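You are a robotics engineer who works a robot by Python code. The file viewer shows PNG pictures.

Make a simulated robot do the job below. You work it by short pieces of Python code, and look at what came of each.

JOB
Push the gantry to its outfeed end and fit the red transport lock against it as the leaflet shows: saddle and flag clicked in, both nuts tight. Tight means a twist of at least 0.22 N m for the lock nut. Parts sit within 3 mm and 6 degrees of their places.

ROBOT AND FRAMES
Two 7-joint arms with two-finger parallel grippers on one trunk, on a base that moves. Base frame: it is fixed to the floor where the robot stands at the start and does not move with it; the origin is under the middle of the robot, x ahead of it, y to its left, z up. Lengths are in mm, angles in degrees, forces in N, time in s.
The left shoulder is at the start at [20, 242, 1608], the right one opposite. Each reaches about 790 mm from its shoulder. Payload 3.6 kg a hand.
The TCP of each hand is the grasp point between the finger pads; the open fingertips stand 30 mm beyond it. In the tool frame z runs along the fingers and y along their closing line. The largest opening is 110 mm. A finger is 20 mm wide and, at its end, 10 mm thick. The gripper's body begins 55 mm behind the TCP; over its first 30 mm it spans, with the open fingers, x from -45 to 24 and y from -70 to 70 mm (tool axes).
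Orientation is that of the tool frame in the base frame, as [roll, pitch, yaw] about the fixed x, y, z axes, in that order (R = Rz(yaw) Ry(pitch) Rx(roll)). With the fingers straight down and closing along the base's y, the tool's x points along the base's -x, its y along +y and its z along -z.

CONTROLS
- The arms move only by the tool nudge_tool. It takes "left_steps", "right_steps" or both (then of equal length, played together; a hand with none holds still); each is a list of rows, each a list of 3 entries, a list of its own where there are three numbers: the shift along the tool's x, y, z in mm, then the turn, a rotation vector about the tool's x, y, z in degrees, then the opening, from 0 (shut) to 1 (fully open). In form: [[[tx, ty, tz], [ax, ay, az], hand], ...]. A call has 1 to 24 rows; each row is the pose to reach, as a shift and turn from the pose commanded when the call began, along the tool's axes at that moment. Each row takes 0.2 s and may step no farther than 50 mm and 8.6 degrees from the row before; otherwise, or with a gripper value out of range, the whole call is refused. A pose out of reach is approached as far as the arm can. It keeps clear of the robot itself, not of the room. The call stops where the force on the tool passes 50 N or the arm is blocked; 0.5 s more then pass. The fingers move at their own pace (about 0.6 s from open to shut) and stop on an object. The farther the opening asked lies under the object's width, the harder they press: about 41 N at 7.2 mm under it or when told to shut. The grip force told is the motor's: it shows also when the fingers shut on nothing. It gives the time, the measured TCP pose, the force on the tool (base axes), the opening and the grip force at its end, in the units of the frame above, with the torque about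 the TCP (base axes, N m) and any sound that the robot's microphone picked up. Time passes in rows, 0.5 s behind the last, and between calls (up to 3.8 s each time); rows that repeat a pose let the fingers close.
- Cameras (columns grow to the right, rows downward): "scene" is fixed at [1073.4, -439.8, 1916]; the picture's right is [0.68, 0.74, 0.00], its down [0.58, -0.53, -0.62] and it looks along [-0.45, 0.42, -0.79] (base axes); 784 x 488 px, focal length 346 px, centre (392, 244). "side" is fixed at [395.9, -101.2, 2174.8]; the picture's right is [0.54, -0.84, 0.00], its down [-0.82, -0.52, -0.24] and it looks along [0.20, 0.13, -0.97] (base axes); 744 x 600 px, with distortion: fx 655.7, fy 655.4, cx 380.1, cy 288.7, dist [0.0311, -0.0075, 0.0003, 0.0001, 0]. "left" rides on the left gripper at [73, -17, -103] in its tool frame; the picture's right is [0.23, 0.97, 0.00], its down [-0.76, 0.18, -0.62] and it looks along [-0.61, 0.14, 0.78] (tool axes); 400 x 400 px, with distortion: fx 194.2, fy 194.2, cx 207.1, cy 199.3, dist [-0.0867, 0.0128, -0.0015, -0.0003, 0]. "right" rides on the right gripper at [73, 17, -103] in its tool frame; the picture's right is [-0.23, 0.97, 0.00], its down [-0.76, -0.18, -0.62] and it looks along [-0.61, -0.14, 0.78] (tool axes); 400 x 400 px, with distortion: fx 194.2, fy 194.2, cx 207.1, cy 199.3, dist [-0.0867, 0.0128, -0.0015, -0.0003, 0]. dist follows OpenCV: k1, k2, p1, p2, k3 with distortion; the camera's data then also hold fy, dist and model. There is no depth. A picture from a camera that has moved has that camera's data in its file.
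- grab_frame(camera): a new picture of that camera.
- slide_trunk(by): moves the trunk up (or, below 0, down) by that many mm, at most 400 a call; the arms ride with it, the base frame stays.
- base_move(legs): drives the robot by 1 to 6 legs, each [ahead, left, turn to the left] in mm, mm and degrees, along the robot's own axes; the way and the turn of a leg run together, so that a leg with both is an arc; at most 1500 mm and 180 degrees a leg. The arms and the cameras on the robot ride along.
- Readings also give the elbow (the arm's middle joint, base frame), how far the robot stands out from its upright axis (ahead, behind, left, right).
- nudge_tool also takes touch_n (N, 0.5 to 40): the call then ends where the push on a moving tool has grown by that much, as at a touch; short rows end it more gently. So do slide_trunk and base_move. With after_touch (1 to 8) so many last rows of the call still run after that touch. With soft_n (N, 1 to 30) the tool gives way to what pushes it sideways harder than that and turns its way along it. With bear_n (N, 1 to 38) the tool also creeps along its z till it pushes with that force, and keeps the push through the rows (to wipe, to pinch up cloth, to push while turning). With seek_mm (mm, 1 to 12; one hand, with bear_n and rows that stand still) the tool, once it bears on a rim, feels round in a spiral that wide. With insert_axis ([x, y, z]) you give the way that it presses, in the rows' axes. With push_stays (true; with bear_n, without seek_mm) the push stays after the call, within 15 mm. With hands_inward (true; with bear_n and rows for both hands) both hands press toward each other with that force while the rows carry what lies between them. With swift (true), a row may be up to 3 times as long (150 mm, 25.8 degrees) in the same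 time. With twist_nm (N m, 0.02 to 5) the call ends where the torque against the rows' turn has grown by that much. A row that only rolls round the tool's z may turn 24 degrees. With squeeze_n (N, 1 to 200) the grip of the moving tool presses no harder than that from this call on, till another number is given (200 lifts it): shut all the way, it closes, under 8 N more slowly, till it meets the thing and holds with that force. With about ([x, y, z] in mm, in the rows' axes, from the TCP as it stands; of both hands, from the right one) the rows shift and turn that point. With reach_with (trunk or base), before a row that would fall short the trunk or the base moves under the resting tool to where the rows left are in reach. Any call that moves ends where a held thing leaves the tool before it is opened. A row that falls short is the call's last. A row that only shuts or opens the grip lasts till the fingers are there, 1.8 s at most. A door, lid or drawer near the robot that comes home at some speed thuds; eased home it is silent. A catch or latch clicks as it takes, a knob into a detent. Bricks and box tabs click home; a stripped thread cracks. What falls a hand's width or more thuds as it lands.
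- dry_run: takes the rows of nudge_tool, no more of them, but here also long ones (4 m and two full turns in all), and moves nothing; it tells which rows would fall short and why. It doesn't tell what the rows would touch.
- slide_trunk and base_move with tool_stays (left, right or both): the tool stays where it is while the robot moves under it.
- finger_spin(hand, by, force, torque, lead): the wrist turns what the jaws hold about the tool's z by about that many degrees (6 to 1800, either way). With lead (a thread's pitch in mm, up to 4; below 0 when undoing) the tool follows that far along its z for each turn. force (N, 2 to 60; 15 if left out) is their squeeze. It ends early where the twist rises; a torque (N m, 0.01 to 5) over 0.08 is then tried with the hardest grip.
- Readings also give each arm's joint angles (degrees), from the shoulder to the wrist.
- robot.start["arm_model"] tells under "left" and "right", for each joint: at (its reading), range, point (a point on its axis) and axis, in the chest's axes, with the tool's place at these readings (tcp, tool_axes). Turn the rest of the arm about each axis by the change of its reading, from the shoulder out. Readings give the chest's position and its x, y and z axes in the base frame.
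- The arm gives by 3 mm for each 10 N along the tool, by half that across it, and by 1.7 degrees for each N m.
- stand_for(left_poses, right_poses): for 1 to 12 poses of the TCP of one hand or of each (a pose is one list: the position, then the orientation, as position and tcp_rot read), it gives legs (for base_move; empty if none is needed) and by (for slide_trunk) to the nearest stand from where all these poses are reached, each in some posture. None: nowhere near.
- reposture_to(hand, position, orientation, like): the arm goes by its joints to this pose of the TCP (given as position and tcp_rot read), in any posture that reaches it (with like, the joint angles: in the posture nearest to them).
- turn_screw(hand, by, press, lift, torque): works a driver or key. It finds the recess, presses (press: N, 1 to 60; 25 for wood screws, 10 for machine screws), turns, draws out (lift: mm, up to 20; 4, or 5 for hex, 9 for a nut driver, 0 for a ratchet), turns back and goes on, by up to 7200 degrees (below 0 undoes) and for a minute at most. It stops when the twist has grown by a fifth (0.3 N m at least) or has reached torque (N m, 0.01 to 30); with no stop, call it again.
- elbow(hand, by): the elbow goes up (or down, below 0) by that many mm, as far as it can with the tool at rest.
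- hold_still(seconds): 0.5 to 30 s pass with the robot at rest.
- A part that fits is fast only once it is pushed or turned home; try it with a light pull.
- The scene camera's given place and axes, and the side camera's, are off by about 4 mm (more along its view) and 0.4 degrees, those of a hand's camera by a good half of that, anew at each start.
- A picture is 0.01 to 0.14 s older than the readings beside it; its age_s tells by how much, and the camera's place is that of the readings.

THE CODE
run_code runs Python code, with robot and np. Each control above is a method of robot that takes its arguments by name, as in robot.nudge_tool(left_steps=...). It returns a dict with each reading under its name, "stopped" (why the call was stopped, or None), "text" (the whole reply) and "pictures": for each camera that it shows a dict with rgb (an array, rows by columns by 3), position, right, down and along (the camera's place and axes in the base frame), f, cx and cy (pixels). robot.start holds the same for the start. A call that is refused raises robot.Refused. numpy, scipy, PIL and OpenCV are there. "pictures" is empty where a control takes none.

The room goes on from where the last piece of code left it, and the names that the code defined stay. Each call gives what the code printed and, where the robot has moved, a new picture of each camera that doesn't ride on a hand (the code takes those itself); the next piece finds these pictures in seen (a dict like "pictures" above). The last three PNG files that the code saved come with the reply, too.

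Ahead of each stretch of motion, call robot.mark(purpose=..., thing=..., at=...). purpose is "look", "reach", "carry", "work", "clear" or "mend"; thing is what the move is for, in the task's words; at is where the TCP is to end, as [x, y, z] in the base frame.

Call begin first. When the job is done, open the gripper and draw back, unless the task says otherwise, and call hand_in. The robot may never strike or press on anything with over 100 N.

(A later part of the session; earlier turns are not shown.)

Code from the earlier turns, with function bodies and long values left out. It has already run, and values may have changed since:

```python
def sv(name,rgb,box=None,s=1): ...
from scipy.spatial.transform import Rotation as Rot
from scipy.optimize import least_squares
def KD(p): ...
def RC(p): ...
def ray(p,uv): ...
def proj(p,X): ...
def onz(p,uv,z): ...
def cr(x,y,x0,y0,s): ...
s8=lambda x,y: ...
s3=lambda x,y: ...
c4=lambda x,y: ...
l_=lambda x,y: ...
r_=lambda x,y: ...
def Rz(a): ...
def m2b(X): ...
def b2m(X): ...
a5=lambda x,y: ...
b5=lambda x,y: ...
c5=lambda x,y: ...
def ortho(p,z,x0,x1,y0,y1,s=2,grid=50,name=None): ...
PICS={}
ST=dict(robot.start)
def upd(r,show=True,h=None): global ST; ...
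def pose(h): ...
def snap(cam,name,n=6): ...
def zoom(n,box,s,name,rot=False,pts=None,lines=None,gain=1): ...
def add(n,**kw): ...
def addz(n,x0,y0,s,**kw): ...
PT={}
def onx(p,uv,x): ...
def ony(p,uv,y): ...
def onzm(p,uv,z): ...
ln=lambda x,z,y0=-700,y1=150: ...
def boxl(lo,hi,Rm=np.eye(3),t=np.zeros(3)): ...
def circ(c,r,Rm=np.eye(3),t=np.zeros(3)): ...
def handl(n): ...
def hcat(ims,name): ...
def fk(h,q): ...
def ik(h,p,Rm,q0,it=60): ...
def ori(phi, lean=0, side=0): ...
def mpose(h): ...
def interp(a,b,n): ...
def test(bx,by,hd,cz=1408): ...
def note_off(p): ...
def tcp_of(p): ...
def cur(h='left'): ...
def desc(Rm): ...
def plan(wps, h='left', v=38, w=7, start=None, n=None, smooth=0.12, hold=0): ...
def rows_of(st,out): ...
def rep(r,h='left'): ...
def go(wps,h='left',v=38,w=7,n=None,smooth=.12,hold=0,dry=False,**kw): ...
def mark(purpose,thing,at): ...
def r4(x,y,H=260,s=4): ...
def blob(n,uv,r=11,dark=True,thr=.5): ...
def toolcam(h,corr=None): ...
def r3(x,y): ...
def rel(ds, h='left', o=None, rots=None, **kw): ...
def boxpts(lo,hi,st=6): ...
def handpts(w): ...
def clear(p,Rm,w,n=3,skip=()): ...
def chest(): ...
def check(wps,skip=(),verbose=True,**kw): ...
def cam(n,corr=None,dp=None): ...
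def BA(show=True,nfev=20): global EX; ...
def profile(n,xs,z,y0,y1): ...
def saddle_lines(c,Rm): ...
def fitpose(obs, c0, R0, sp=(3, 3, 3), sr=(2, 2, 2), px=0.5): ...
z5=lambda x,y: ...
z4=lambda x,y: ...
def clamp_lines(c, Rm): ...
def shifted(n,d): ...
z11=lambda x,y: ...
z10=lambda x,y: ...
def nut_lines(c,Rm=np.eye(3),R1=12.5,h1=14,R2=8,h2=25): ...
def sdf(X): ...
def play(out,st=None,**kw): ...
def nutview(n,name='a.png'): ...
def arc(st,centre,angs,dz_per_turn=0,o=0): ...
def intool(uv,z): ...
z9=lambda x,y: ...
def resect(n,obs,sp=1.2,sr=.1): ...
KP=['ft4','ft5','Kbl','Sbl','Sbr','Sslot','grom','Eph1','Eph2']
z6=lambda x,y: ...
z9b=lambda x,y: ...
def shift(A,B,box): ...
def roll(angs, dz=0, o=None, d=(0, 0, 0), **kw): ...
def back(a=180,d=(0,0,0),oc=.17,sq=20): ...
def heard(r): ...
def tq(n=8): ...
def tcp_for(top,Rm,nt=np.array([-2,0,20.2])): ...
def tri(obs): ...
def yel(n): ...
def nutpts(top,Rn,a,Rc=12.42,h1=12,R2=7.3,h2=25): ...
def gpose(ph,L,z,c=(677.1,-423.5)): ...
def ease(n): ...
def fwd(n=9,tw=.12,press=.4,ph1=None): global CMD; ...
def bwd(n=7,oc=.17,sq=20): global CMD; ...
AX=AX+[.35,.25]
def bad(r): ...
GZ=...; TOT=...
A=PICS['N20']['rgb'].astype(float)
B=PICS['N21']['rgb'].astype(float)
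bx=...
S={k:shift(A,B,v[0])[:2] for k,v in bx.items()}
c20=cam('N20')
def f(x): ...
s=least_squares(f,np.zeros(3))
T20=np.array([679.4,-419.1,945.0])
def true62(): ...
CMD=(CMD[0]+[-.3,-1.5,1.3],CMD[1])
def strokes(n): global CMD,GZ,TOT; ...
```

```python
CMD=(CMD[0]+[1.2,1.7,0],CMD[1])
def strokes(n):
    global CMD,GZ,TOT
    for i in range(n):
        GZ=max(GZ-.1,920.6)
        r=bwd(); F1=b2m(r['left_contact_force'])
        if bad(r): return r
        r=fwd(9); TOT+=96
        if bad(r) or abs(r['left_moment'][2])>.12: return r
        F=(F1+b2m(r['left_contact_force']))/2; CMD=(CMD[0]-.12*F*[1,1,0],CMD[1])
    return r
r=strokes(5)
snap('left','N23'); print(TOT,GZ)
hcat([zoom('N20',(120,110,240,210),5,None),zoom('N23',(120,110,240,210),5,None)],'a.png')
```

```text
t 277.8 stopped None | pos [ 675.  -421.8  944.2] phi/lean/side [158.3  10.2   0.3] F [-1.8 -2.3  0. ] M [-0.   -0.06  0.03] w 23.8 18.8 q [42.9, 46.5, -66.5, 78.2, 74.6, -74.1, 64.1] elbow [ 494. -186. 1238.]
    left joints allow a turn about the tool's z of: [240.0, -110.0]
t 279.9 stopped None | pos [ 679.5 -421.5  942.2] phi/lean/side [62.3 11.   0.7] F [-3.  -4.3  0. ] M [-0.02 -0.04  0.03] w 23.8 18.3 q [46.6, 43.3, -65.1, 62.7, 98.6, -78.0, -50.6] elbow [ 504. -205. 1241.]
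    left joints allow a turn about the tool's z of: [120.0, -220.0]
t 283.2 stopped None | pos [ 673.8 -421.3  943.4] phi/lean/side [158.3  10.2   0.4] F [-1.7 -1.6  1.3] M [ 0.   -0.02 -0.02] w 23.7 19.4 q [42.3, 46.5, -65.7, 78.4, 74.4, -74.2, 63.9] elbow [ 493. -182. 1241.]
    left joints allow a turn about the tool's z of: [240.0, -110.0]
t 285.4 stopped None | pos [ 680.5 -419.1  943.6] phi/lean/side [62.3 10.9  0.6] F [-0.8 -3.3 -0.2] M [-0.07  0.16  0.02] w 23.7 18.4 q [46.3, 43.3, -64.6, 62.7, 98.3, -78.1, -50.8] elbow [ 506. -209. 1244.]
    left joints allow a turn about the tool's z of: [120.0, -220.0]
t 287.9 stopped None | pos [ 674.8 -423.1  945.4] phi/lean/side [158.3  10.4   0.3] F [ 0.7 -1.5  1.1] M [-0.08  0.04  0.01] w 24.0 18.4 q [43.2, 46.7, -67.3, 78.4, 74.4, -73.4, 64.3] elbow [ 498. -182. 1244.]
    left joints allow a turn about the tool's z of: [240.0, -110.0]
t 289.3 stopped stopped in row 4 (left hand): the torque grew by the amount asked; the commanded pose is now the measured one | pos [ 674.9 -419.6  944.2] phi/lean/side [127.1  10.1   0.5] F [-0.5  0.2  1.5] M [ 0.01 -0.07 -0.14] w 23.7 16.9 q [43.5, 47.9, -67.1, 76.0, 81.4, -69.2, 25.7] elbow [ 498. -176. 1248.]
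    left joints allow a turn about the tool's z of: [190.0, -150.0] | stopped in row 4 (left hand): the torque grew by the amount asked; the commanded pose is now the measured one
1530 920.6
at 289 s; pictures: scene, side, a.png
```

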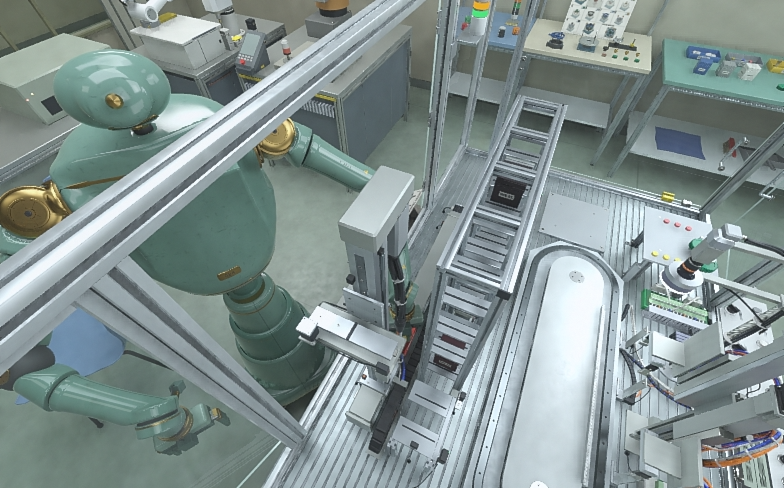

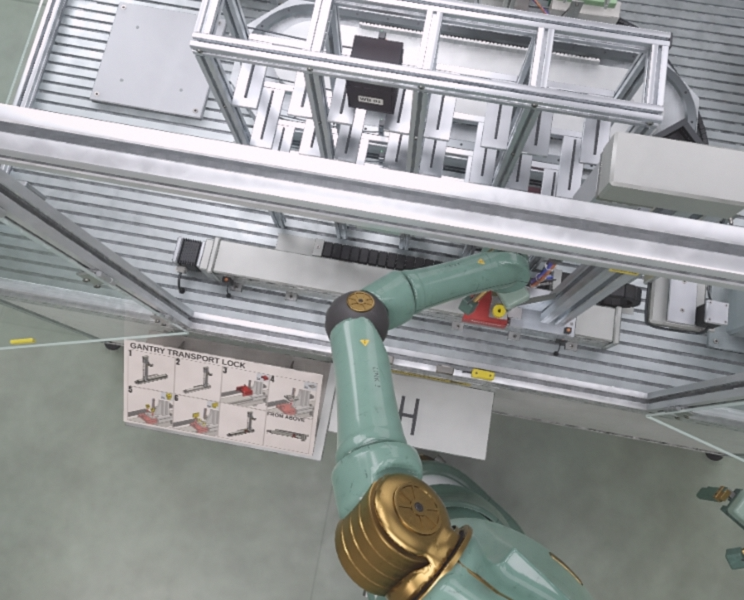

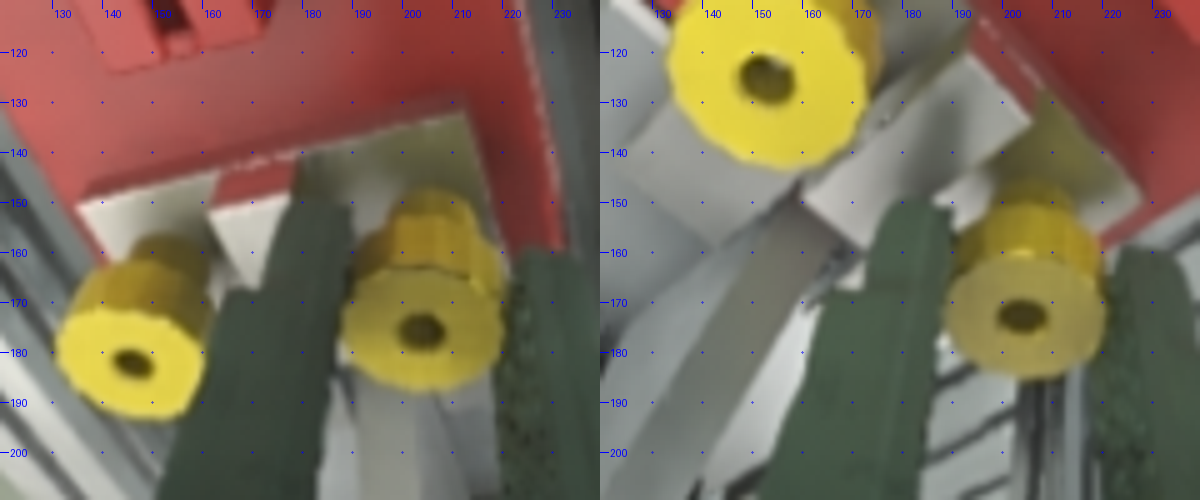

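```python
st=cur(); nt=intool((204,172.6),21.3); ctr=st[0]+st[1]@nt; print(ctr)
out=[(st[0],st[1],0)]+arc(st,ctr,np.arange(1,16)*.8,1,0)
r=play(out,st,squeeze_n=200,twist_nm=.5)
snap('left','N24')
hcat([zoom('N23',(170,135,240,205),8,None),zoom('N24',(170,135,240,205),8,None)],'a.png')
```

```text
[ 677.25 -423.46  923.38]
t 293.9 stopped None | pos [ 676.  -419.5  945. ] phi/lean/side [116.   10.2   0.5] F [-1.  -2.6  1.7] M [-0.   -0.05  0.3 ] w 23.2 39.2 q [43.7, 47.8, -66.7, 74.4, 84.7, -69.1, 11.5] elbow [ 499. -177. 1249.]
    left joints allow a turn about the tool's z of: [180.0, -160.0]
at 294 s; pictures: scene, side, a.png
```

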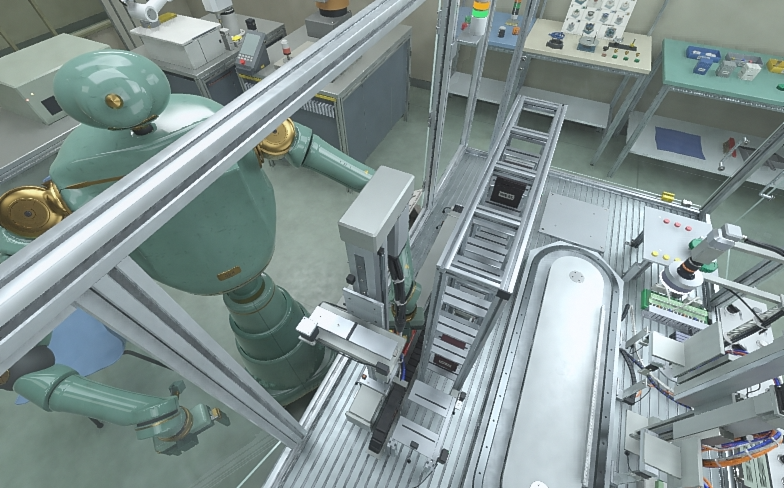

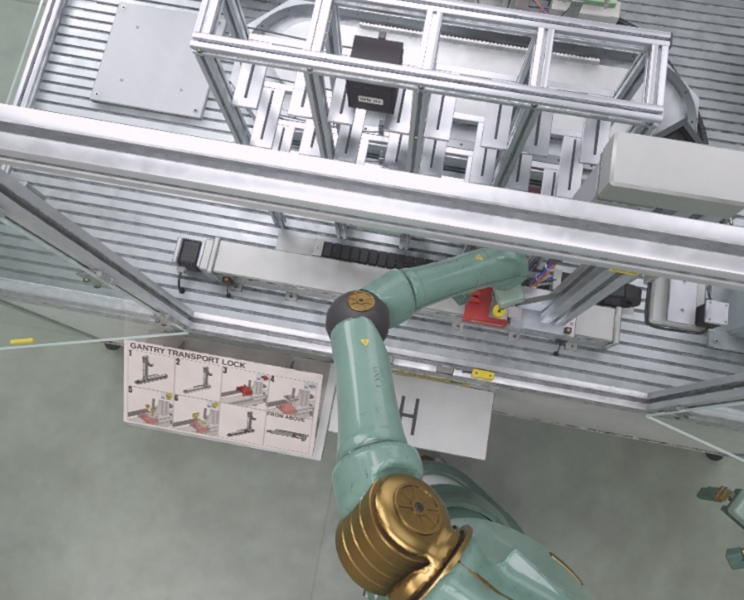

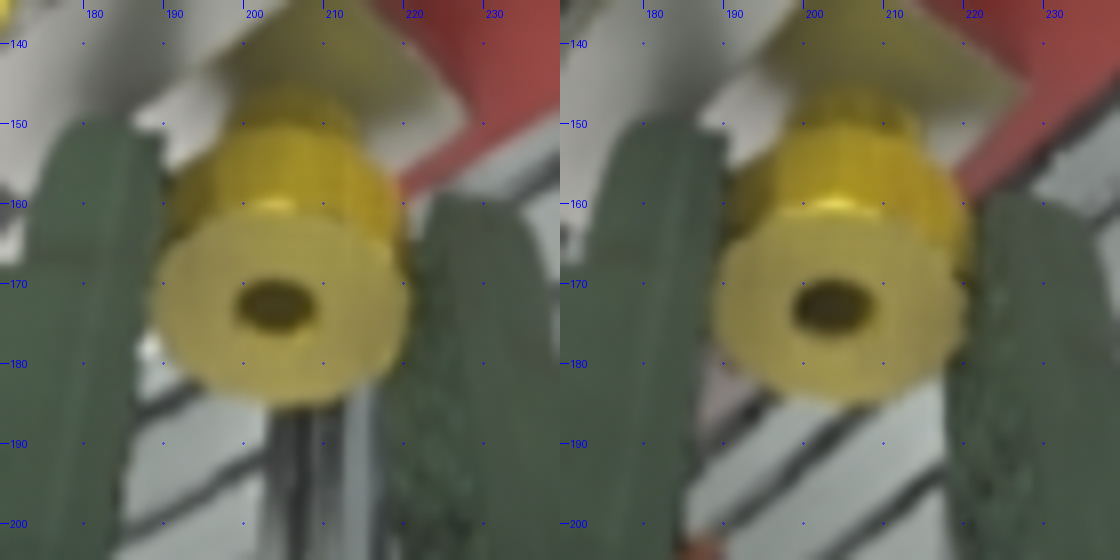

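```python
st=cur(); ctr=st[0]+st[1]@nt
r=play(arc(st,ctr,np.arange(1,9)*.8,1,0),st,twist_nm=.35)
snap('left','N25')
hcat([zoom('N24',(170,135,240,205),8,None),zoom('N25',(170,135,240,205),8,None)],'a.png')
```

```text
t 295.8 stopped None | pos [ 677.5 -419.7  944.4] phi/lean/side [109.7  10.1   0.6] F [-3.1 -0.4  1.8] M [0.03 0.01 0.38] w 23.2 38.9 q [44.0, 47.4, -66.5, 73.2, 86.5, -69.8, 4.1] elbow [ 500. -184. 1248.]
    left joints allow a turn about the tool's z of: [170.0, -170.0]
at 296 s; pictures: scene, side, a.png
```

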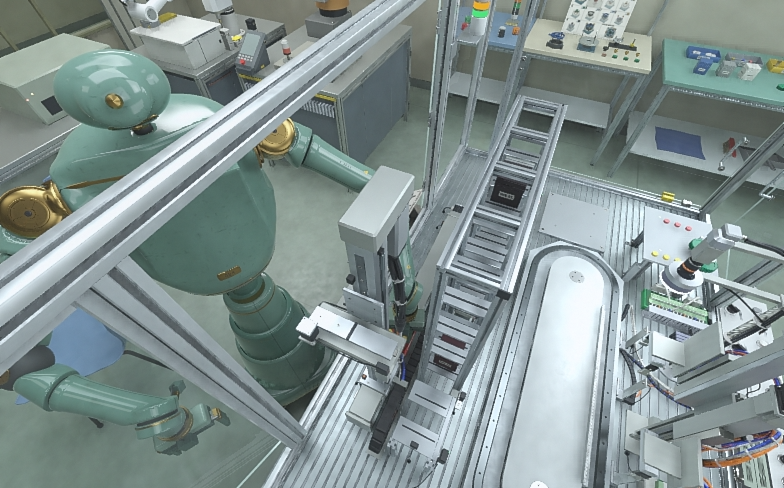

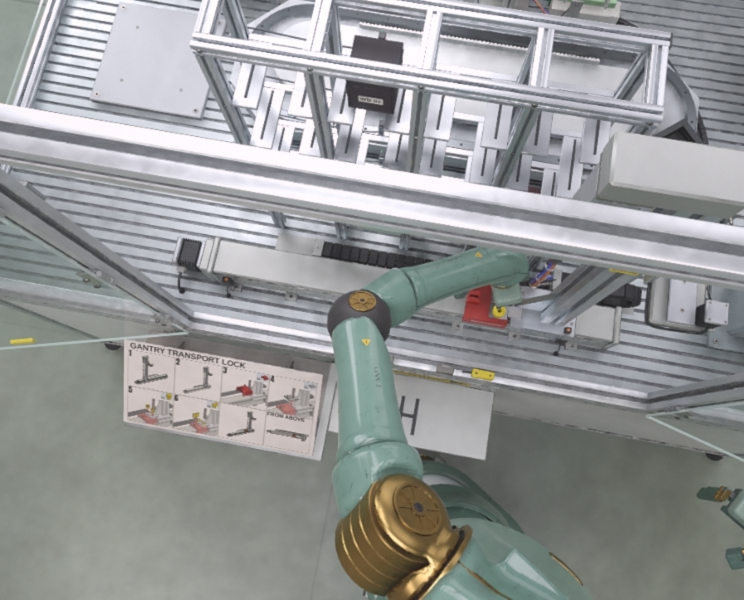

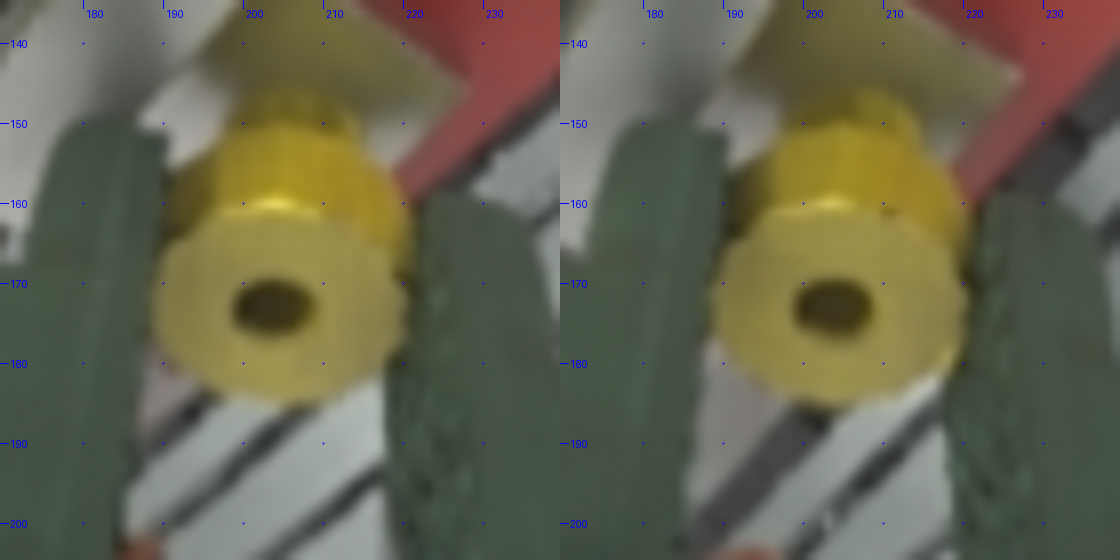

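```python
zoom(cam('N13'),(190,20,340,170),6,'a.png',pts=np.array([PT[k] for k in('f_fl','f_fr','f_br','f_bl','tang')]));
LF=35; Rf=ori(180,LF); gp=np.array([405.5,-159.7,715.0]); GF=gp-27*Rf[:,2]
print(GF,clear(GF,Rf,60,4))
Rs=ori(0,-(90-LF)); gs=np.array([653.1,-371.9,907.5+422-405.5]); GS=gs-27*Rs[:,2]; print(GS,clear(GS,Rs,60,4))
p0,R0=cur(); PGF=GF-40*Rf[:,2]
W3=[(p0+[-2,5,24],ori(118,11),.33),([600,-360,985],ori(140,16),.45),([470,-240,950],ori(162,25),.55),([385,-180,860],ori(174,32),.55),(PGF,Rf,.55)]
check(W3,v=36,w=7)
c,Rc=chest(); q=ST['left_joint angles']
for ph,L in ((90,0),(45,-10),(10,-30),(0,-55)):
    q,e=ik('left',Rc.T@(GS-c),Rc.T@ori(ph,L),q); print(q.round(),e,(Rc@fk('left',q)[2][3]+c).round())
```

```text
[ 390.01 -159.7   737.12] [(0.8, 'fing', 'shelf'), (5.8, 'fing', 'tray'), (15.7, 'fing', 'leaflet'), (24.6, 'body', 'leaflet')]
[ 630.98 -371.9   939.49] [(36.6, 'fing', 'rail'), (45.6, 'fing', 'carr'), (47.5, 'fing', 'gusset'), (60.3, 'fing', 'cable')]
[ 677. -418.  952.] [112.  10.   0.] 0.11 [ 44.  49. -66.  75.  86. -70.   8.] 0 [ 500. -176. 1250.] [(15.7, 'motor', 'cable')]
[ 669. -411.  963.] [118.  11.   0.] 0.32 [ 43.  52. -66.  82.  84. -70.  17.] 0 [ 497. -159. 1258.] [(25.2, 'motor', 'cable')]
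[ 653. -399.  973.] [124.  12.  -0.] 0.36 [ 41.  57. -66.  90.  80. -68.  28.] 0 [ 491. -136. 1267.] [(43.5, 'motor', 'cable')]
[ 631. -383.  978.] [131.  14.  -0.] 0.4 [ 38.  62. -66.  98.  74. -66.  40.] 0 [ 481. -111. 1276.] [(68.0, 'fing', 'gusset')]
[ 608. -365.  981.] [137.  15.  -0.] 0.44 [ 34.  66. -66. 105.  68. -64.  52.] 0 [ 470.  -89. 1287.] [(72.0, 'fing', 'rail')]
[ 584. -345.  980.] [142.  17.  -0.] 0.46 [ 29.  70. -66. 112.  60. -61.  63.] 0 [ 459.  -69. 1298.] [(71.5, 'fing', 'rail')]
[ 559. -322.  974.] [147.  19.  -0.] 0.48 [ 23.  74. -67. 117.  50. -58.  74.] 0 [ 447.  -53. 1309.] [(74.3, 'fing', 'rail')]
[ 534. -299.  967.] [151.  21.  -0.] 0.5 [ 17.  77. -67. 121.  38. -56.  86.] 0 [ 437.  -40. 1319.] [(80.5, 'fing', 'rail')]
[ 509. -276.  960.] [155.  22.  -0.] 0.52 [ 10.  79. -68. 123.  26. -56. 100.] 0 [ 429.  -30. 1327.] [(77.2, 'fing', 'latch2')]
[ 484. -254.  952.] [159.  24.  -0.] 0.54 [  4.  81. -69. 125.  15. -57. 113.] 0 [ 421.  -24. 1331.] [(67.9, 'fing', 'latch1')]
[ 461. -234.  937.] [163.  26.  -0.] 0.55 [ -1.  79. -71. 124.   5. -59. 125.] 0 [ 413.  -20. 1324.] [(57.6, 'fing', 'sw1')]
[ 439. -218.  917.] [166.  28.  -0.] 0.55 [ -6.  76. -72. 121.  -4. -62. 134.] 0 [ 403.  -19. 1308.] [(47.1, 'fing', 'sw1')]
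[ 417. -203.  894.] [169.  29.  -0.] 0.55 [-10.  72. -73. 116. -10. -65. 143.] 0 [ 389.  -20. 1288.] [(53.3, 'fing', 'sw1')]
[ 398. -189.  870.] [172.  31.  -0.] 0.55 [-13.  68. -74. 110. -16. -68. 150.] 0 [ 372.  -22. 1267.] [(64.3, 'fing', 'leaflet')]
[ 384. -177.  842.] [175.  32.  -0.] 0.55 [-15.  63. -74. 103. -20. -68. 155.] 0 [ 355.  -28. 1244.] [(46.3, 'fing', 'leaflet')]
[ 375. -169.  810.] [177.  34.  -0.] 0.55 [-15.  57. -74.  94. -23. -67. 160.] 0 [ 338.  -39. 1220.] [(29.6, 'fing', 'leaflet')]
[ 370. -163.  783.] [179.  35.  -0.] 0.55 [-15.  52. -74.  85. -26. -65. 163.] 0 [ 324.  -51. 1200.] [(20.1, 'fing', 'leaflet')]
[ 367. -160.  770.] [180.  35.   0.] 0.55 [-15.  49. -74.  81. -28. -64. 165.] 0 [ 317.  -58. 1190.] [(15.4, 'fing', 'leaflet')]
every row is in reach
[ 42.  53. -71.  84.  86. -78.  -4.] 0.11248768031505267 [ 494. -152. 1258.]
[ 45.  52. -76.  87.  76. -84. -37.] 0.09466109055088176 [ 498. -161. 1257.]
[ 42.  54. -84.  98.  45. -80. -49.] 0.09606513842299377 [ 489. -146. 1255.]
[ 35.  52. -89.  98.  11. -88. -34.] 0.002098934291436097 [ 469. -145. 1228.]
at 296 s; pictures: scene, side, a.png
```

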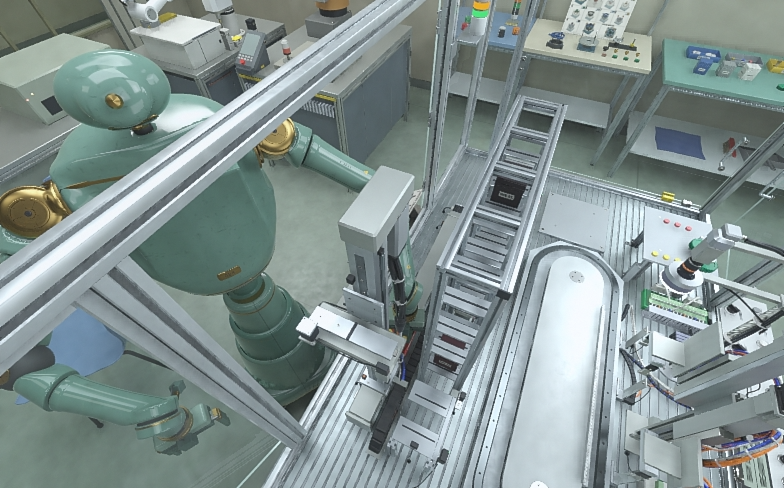

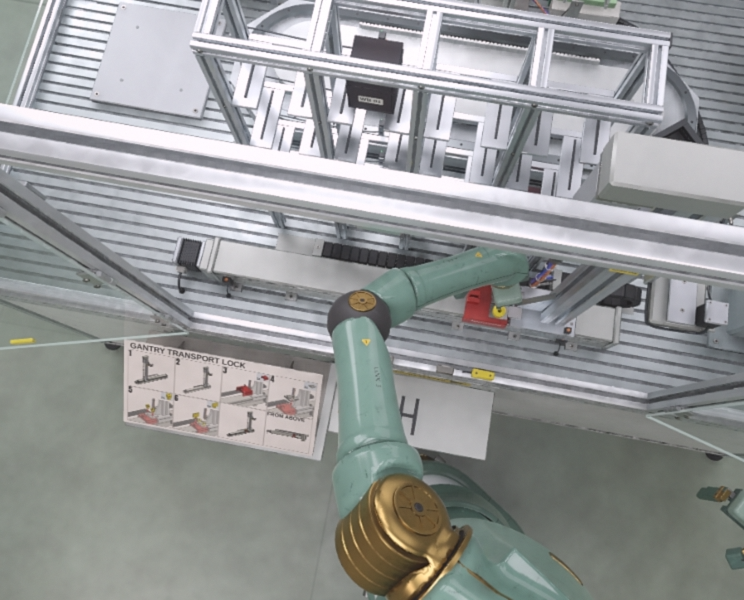

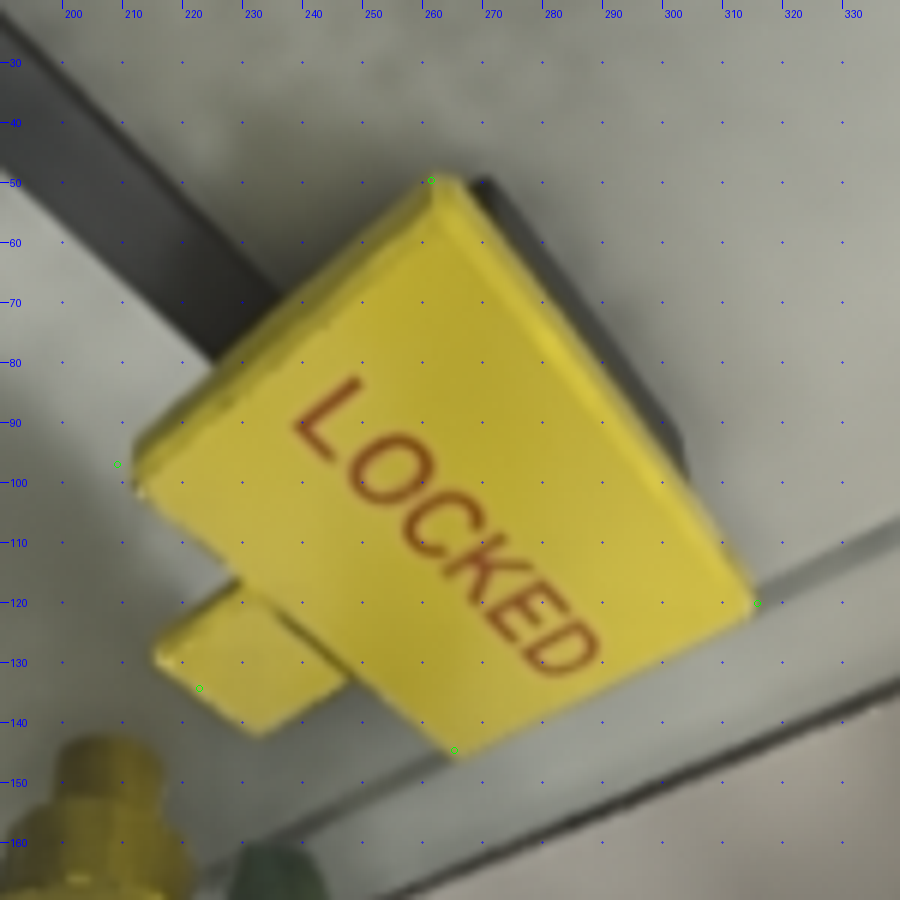

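```python
c13=cam('N13'); c12=cam('N12')
for z in (701,706,712):
    print(z,[onzm(c13,uv,z)[:2].round(1) for uv in ((270,49),(303,92),(236,68),(225,80),(192,24),(190,48))])
zoom('N12',(0,0,400,200),3,'a.png')
hcat([zoom('side0',(320,365,440,455),6,None),zoom('S10',(320,365,440,455),6,None)],'b.png')
for n in ['L1','L2','L3','L4','L5','L6','L7','L8','L9','L10','L11','L12','L13','L14','L15','L16','L17','L18','L19','L20','L21','L22','L23']:
    t,R_=tcp_of(PICS[n]); print(n,t.round(),desc(R_).round(),proj(cam(n),m2b(np.array([405,-160,715.]))).round())
```

```text
701 [array([ 392.1, -174.7]), array([ 391.6, -143.4]), array([ 409.5, -178.8]), array([ 418.2, -178. ]), array([ 409.7, -207.1]), array([ 418.4, -201.6])]
706 [array([ 390.9, -177. ]), array([ 390.4, -147.3]), array([ 407.4, -180.9]), array([ 415.6, -180.1]), array([ 407.5, -207.8]), array([ 415.8, -202.6])]
712 [array([ 389.3, -179.8]), array([ 388.9, -151.9]), array([ 404.9, -183.4]), array([ 412.6, -182.7]), array([ 405. , -208.6]), array([ 412.7, -203.8])]
L1 [409. -38. 926.] [158.   0.   0.] [129. 120.]
L2 [516.  71. 949.] [165.  55.   0.] [-154305. -218119.]
L3 [521.  78. 949.] [164.  55.  -0.] [-256274. -348516.]
L4 [646.  11. 935.] [165.  55.   0.] [-10000. -10000.]
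L5 [645. -89. 935.] [165.  55.  -1.] [-10000. -10000.]
L6 [ 644. -407.  937.] [164.  55.  -1.] [-10000. -10000.]
L7 [ 642. -455.  938.] [163.  54.  -4.] [-10000. -10000.]
L8 [ 521. -378.  946.] [85. 16. -0.] [ -500. -2919.]
L9 [ 456. -387.  903.] [ 5. -7.  0.] [ 46. 116.]
L10 [ 439. -391.  751.] [ 6. -8.  0.] [-88. 121.]
L11 [ 438. -389.  752.] [ 6. -8.  0.] [-85. 123.]
L12 [ 654. -397.  936.] [90. -8.  0.] [ -24. -226.]
L13 [ 653. -398.  907.] [90. -8.  0.] [-116. -388.]
L14 [ 653. -398.  907.] [90. -8.  0.] [-117. -390.]
L15 [ 653. -398.  907.] [90. -8.  0.] [-115. -383.]
L16 [ 641. -391.  970.] [87. -4. -0.] [  13. -166.]
L17 [ 456. -273.  777.] [ 7. -2. -0.] [ 77. 162.]
L18 [ 655. -418.  974.] [90. -2.  0.] [ -99. -465.]
L19 [ 652. -416.  948.] [90.  0.  0.] [ -456. -1226.]
L20 [ 652. -415.  934.] [90. -1. -0.] [ -598. -1470.]
L21 [ 640. -402.  975.] [96.  5. -0.] [ -548. -1981.]
L22 [ 457. -192.  768.] [180.  21.   0.] [280.  83.]
L23 [ 465. -191.  742.] [180.  21.  -0.] [293.  93.]
at 296 s; pictures: a.png, b.png
```

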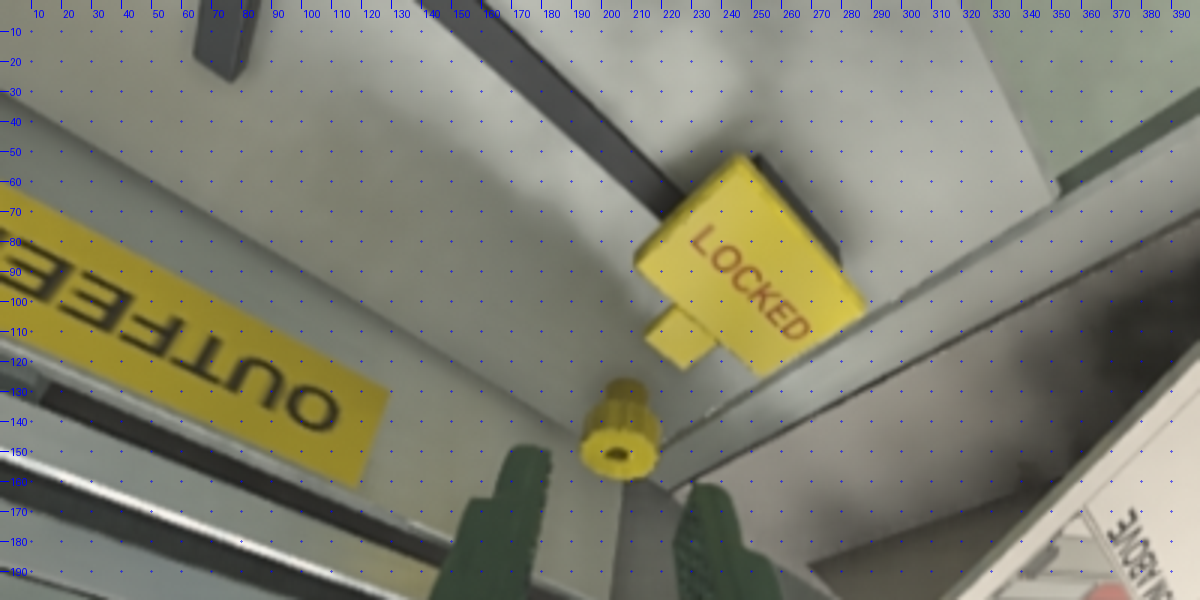

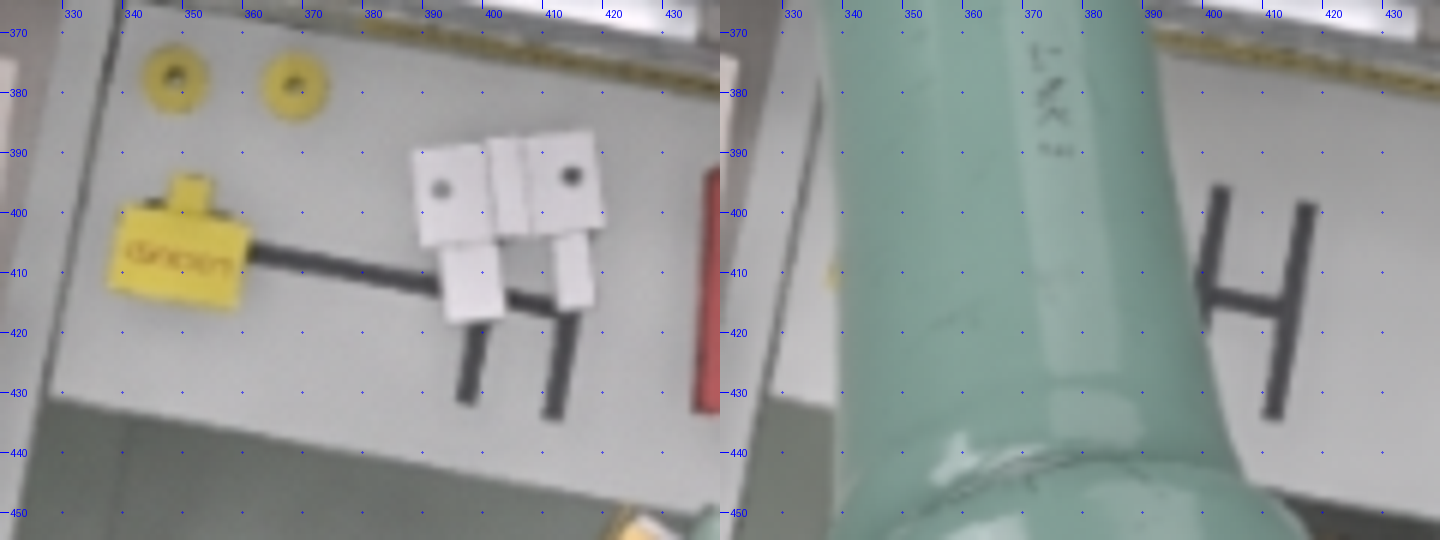

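```python
LF=34; Rf=ori(180,LF); gp=np.array([404,-159.7,715.0]); GF=gp-27*Rf[:,2]; PGF=GF+[-12,0,30]
p0,R0=cur()
W3=[([600,-360,985],ori(140,16),.45),([470,-240,950],ori(162,25),.52),([392,-180,860],ori(174,32),.52),(PGF,Rf,.52)]
st,out=plan([(p0+[-2,5,24],ori(118,11),.33)]+W3+[(GF,Rf,.52)],v=36,w=7); txt=robot.dry_run(left_steps=rows_of(st,out))['text']; print(txt)
if 'every row' in txt:
    mark('clear','rear lock nut',p0+[-3,6,24])
    r=play([(p0,R0,.3),(p0+[0,.5,6],ori(111,10.2),.3),(p0+[-1,2,15],ori(114,10.6),.3),(p0+[-3,6,24],ori(118,11),.33)],(p0,R0))
    if not bad(r):
        mark('reach','flag',GF)
        r=go(W3,v=34,w=7)
snap('left','F1'); snap('side','SF1')
print(shift(PICS['S8']['rgb'].astype(float),PICS['SF1']['rgb'].astype(float),(458,318,486,327)))
zoom(cam('F1'),(120,80,300,220),6,'a.png',pts=np.array([PT[k] for k in('f_fl','f_fr','f_br','f_bl','tang')]));
zoom('SF1',(430,250,580,360),6,'b.png');
```

```text
every row is in reach
t 297.4 stopped None | pos [ 673.6 -412.6  966.6] phi/lean/side [117.1  11.   -0.2] F [ 0.4  0.3 -0.2] M [0. 0. 0.] w 36.3 0.0 q [43.9, 51.6, -66.1, 80.7, 84.4, -70.7, 16.3] elbow [ 500. -164. 1258.]
    left joints allow a turn about the tool's z of: [190.0, -150.0]
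t 301.4 stopped None | pos [ 375.5 -160.1  769.3] phi/lean/side [180.2  33.8   0.5] F [0.6 0.4 0.4] M [-0.01  0.01  0.01] w 57.0 0.2 q [-18.3, 49.1, -66.3, 80.9, -29.9, -58.7, 159.5] elbow [ 307.  -52. 1194.]
    left joints allow a turn about the tool's z of: [360.0, -200.0]
[-0.01 -0.01  1.    1.    1.  ]
at 301 s; pictures: scene, side, a.png, b.png
```

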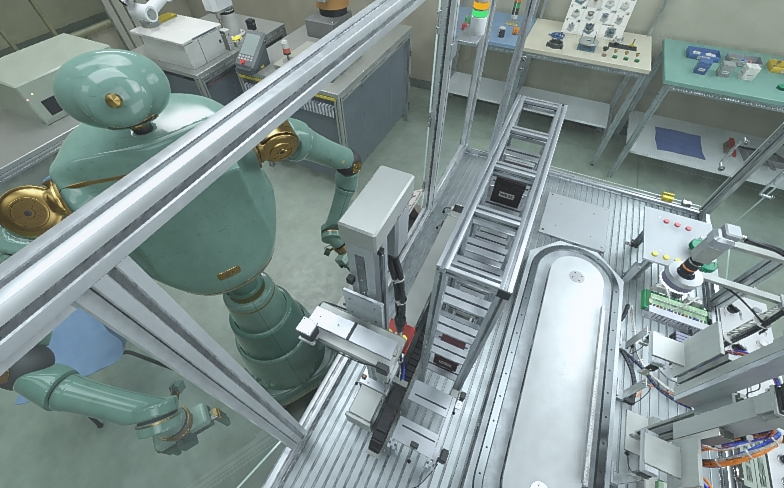

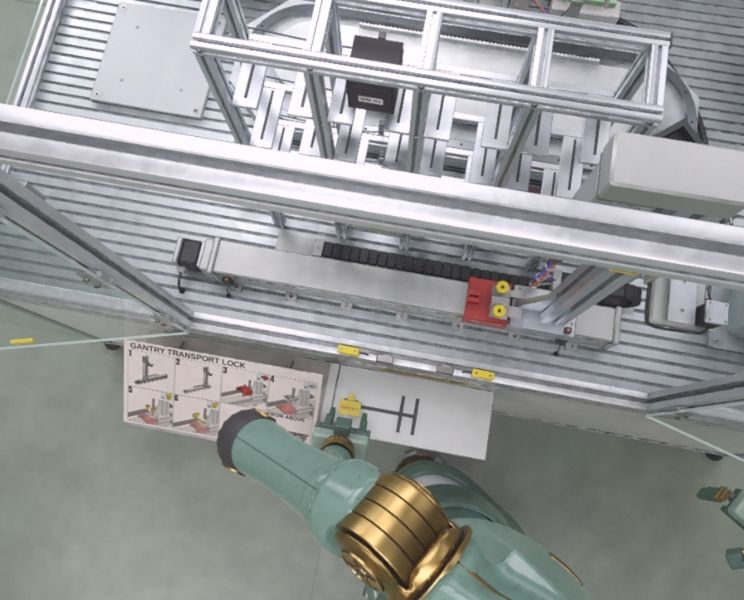

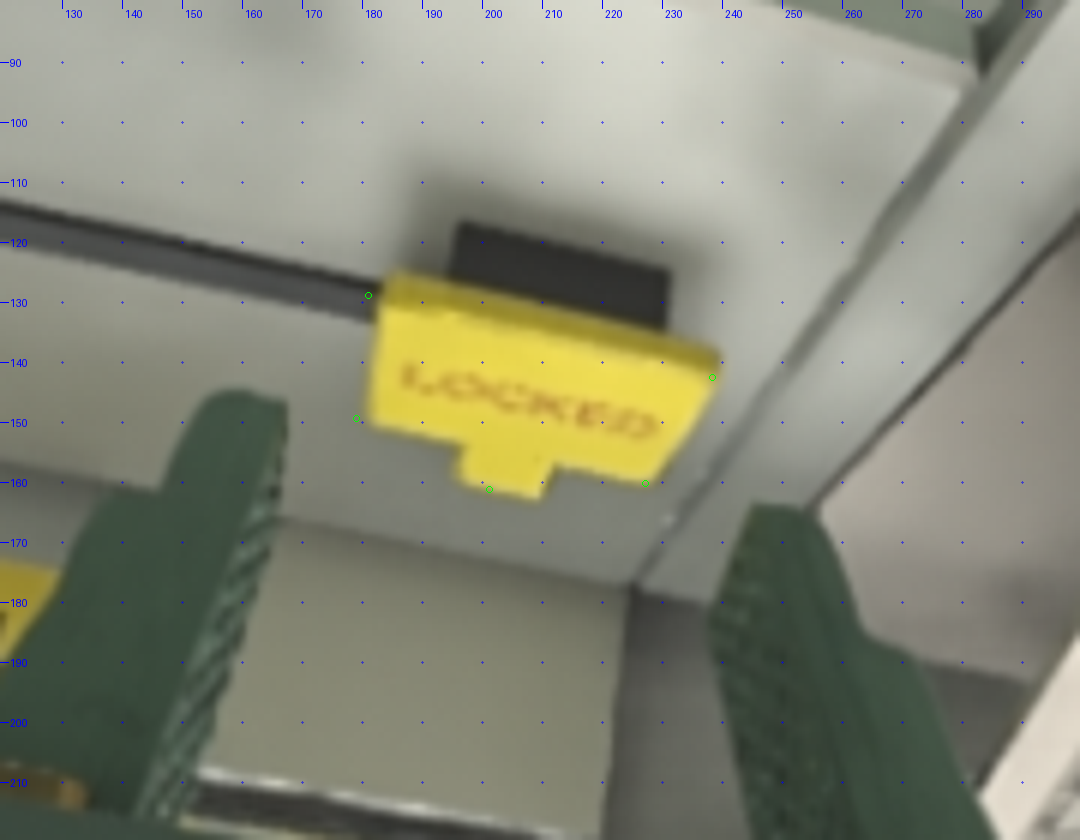

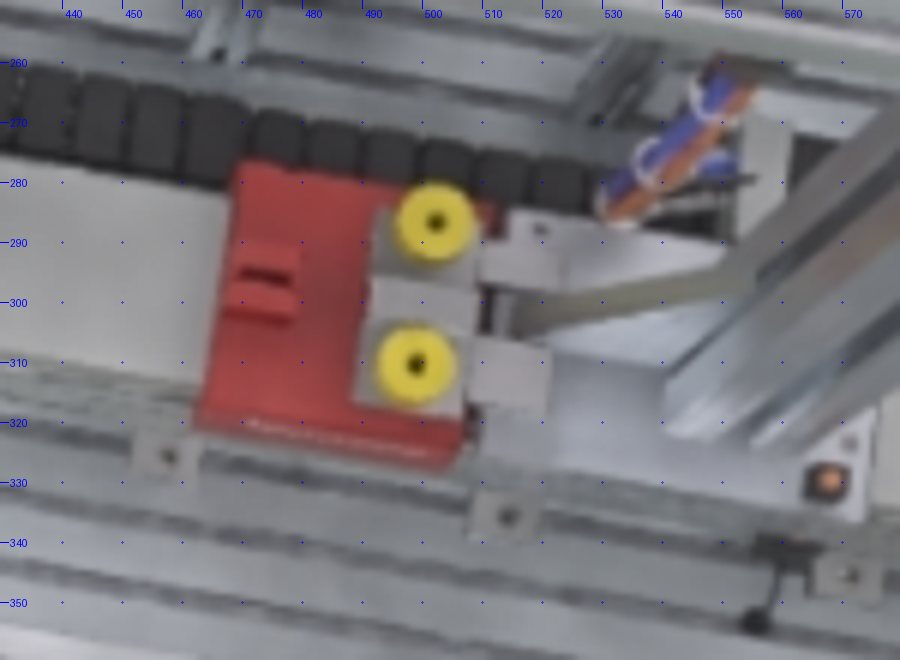

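```python
def flagpts(W,H,T,tw,tl,tt):
    # origin: middle of the shoulder line, mid-plane; x along the tang, z the text's normal
    d={}
    for nm,s in (('l',1),('r',-1)):
        for f,zz in (('t',1),('b',-1)):
            d['f'+nm+f]=np.array([-H,s*W/2,zz*T/2]); d['b'+nm+f]=np.array([0,s*W/2,zz*T/2]); d['t'+nm+f]=np.array([tl,s*tw/2,zz*tt/2]); d['s'+nm+f]=np.array([0,s*tw/2,zz*tt/2])
    return d
OBS={'F1':dict(frt=(183.0,130.3),flt=(238.8,142.7),brt=(180.8,150.2),blt=(228.3,160.3),frb=(184.3,124.5),flb=(239.8,137.8),trt=(195.8,160.2),tlt=(209.8,163.0)),
'N13':dict(frt=(262.5,54.5),flt=(316,121),brt=(212,101.5),blt=(265.5,147),trt=(215,130),tlt=(232.5,142.5),frb=(262,48.3),brb=(211.7,94),trb=(215.3,126),slt=(248,133)),
'N12':dict(frt=(245.5,55),flt=(288.5,103.5),brt=(211,88.2),blt=(253.5,126),trt=(214.2,112.8),tlt=(227.2,123))}
def f(x):
    P=flagpts(*x[4:10]); res=[]
    for i,(n,ob) in enumerate(OBS.items()):
        dp=x[10+6*i:16+6*i]; c_=cam(n,dp=dp); res+=[dp[:3]/.9,dp[3:]/.12]
        res+=[(proj(c_,m2b(x[:3]+Rz(x[3])@P[k]))-u)/.5 for k,u in ob.items()]
    return np.concatenate(res)
s=least_squares(f,np.r_[422,-159.7,715,0,48,32,5,14,14,4,np.zeros(18)],loss='soft_l1'); print(s.x[:10],np.abs(s.fun).max(),[b2m(s.x[10+6*i:13+6*i]).round(1) for i in range(3)])
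FL=s.x[:10].copy(); tF=cur()[0]+b2m(s.x[10:13]); print(tF)
print([onzm(cam('F1',dp=s.x[10:16]),uv,701).round(1) for uv in ((280,94),(260,125),(225,177))],[ony(cam('F1',dp=s.x[10:16]),uv,-118).round(1) for uv in ((285,94),(263,126))])
```

```text
[ 422.66 -158.56  714.31    0.6    47.18   31.63    5.2    15.04   14.23    3.49] 3.5292910148914984 [array([ 0. , -0.3, -0. ]), array([-0. , -0. , -0.6]), array([-0. ,  0.3,  0.6])]
[ 375.53 -160.39  769.29]
[array([ 348.4, -121.9,  701. ]), array([ 382. , -121.1,  701. ]), array([ 492.6, -119.9,  701. ])] [array([ 348.5, -118. ,  699.4]), array([ 382.7, -118. ,  700.5])]
at 301 s; pictures: none, as the robot has not moved
```

```python
Rf=ori(180.5,LF); gp=FL[:3]+Rz(FL[3])@np.array([-18,0,0.]); GF=gp-26.7*Rf[:,2]
st,out=plan([(GF,Rf,.52)],start=(tF,cur()[1]),v=10)
r=play(out,st,touch_n=5)
snap('left','F2')
P=flagpts(*FL[4:])
zoom(cam('F2'),(130,100,290,220),7,'a.png',pts=np.array([FL[:3]+Rz(FL[3])@v for v in P.values()])); print(GF)
```

```text
t 303.4 stopped None | pos [ 389.2 -159.   736.5] phi/lean/side [180.2  34.   -0.5] F [-0.1  0.7  0.4] M [0.01 0.02 0.02] w 57.0 0.0 q [-16.3, 42.9, -63.6, 69.0, -35.3, -51.7, 159.3] elbow [ 297.  -76. 1170.]
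    left joints allow a turn about the tool's z of: [360.0, -220.0]
[ 389.73 -158.88  736.45]
at 303 s; pictures: scene, side, a.png
```

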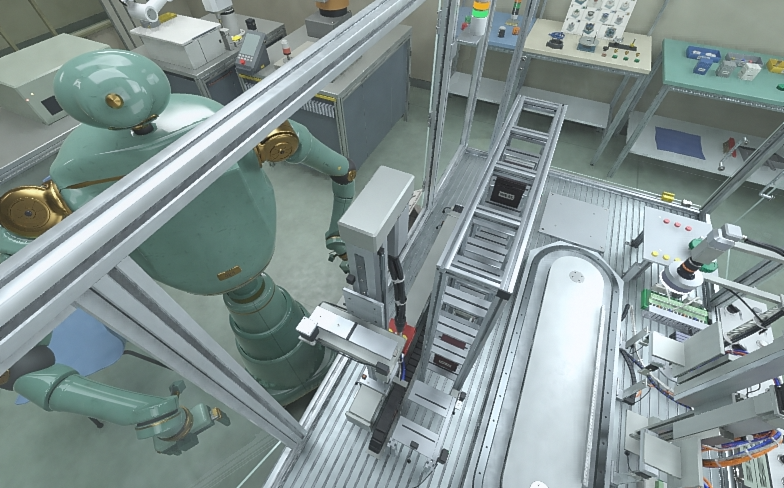

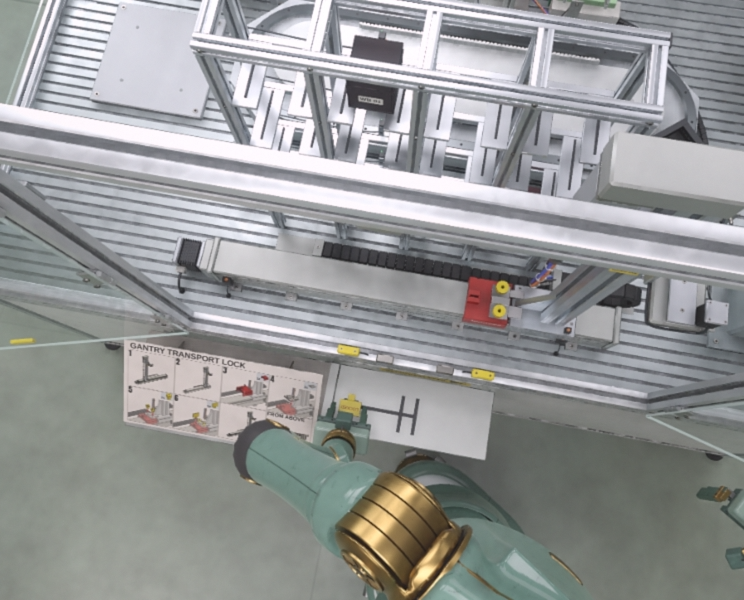

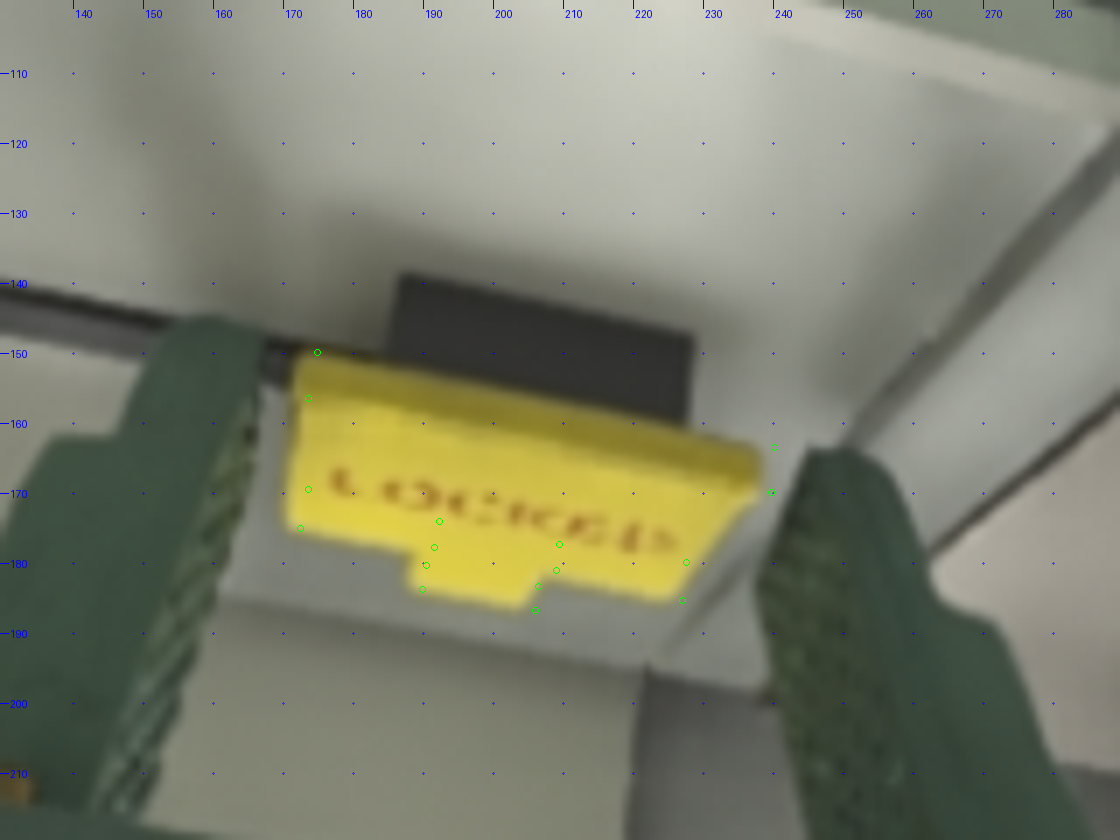

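```python
p0,R0=cur(); g=(p0+[0,-1.0,0],ori(180.5,34,0))
r=play([g+(.48,),g+(.3,)],(p0,R0),squeeze_n=200)
snap('left','F3')
hcat([zoom('F2',(160,130,250,200),7,None),zoom('F3',(160,130,250,200),7,None)],'a.png')
Rs=ori(0,-(90-LF)); gs=np.array([653.1,-371.9,907.5+18]); GS=gs-26.7*Rs[:,2]; PS=GS+[0,0,14.2+10]
p0,R0=cur()
W4=[(p0+[-2,-4,30],ori(177,33),None),([410,-205,860],ori(140,20,-10),None),([490,-280,965],ori(80,-5,-25),None),([590,-350,985],ori(20,-42,-15),None),(PS,Rs,None)]
from scipy.spatial.transform import Slerp
rv=Rot.from_matrix(Rs@R0.T).as_rotvec(degrees=True); print(rv,np.linalg.norm(rv))
```

```text
t 304.8 stopped None | pos [ 388.8 -159.2  736.8] phi/lean/side [181.1  33.8   0.4] F [ 0.6 -0.4 -0.3] M [ 0.02 -0.01 -0.03] w 46.7 40.7 q [-16.3, 43.0, -63.4, 69.0, -35.5, -51.1, 159.8] elbow [ 296.  -76. 1172.]
    left joints allow a turn about the tool's z of: [360.0, -220.0]
[-126.53   -0.57  126.86] 179.17527637885064
at 305 s; pictures: scene, side, a.png
```

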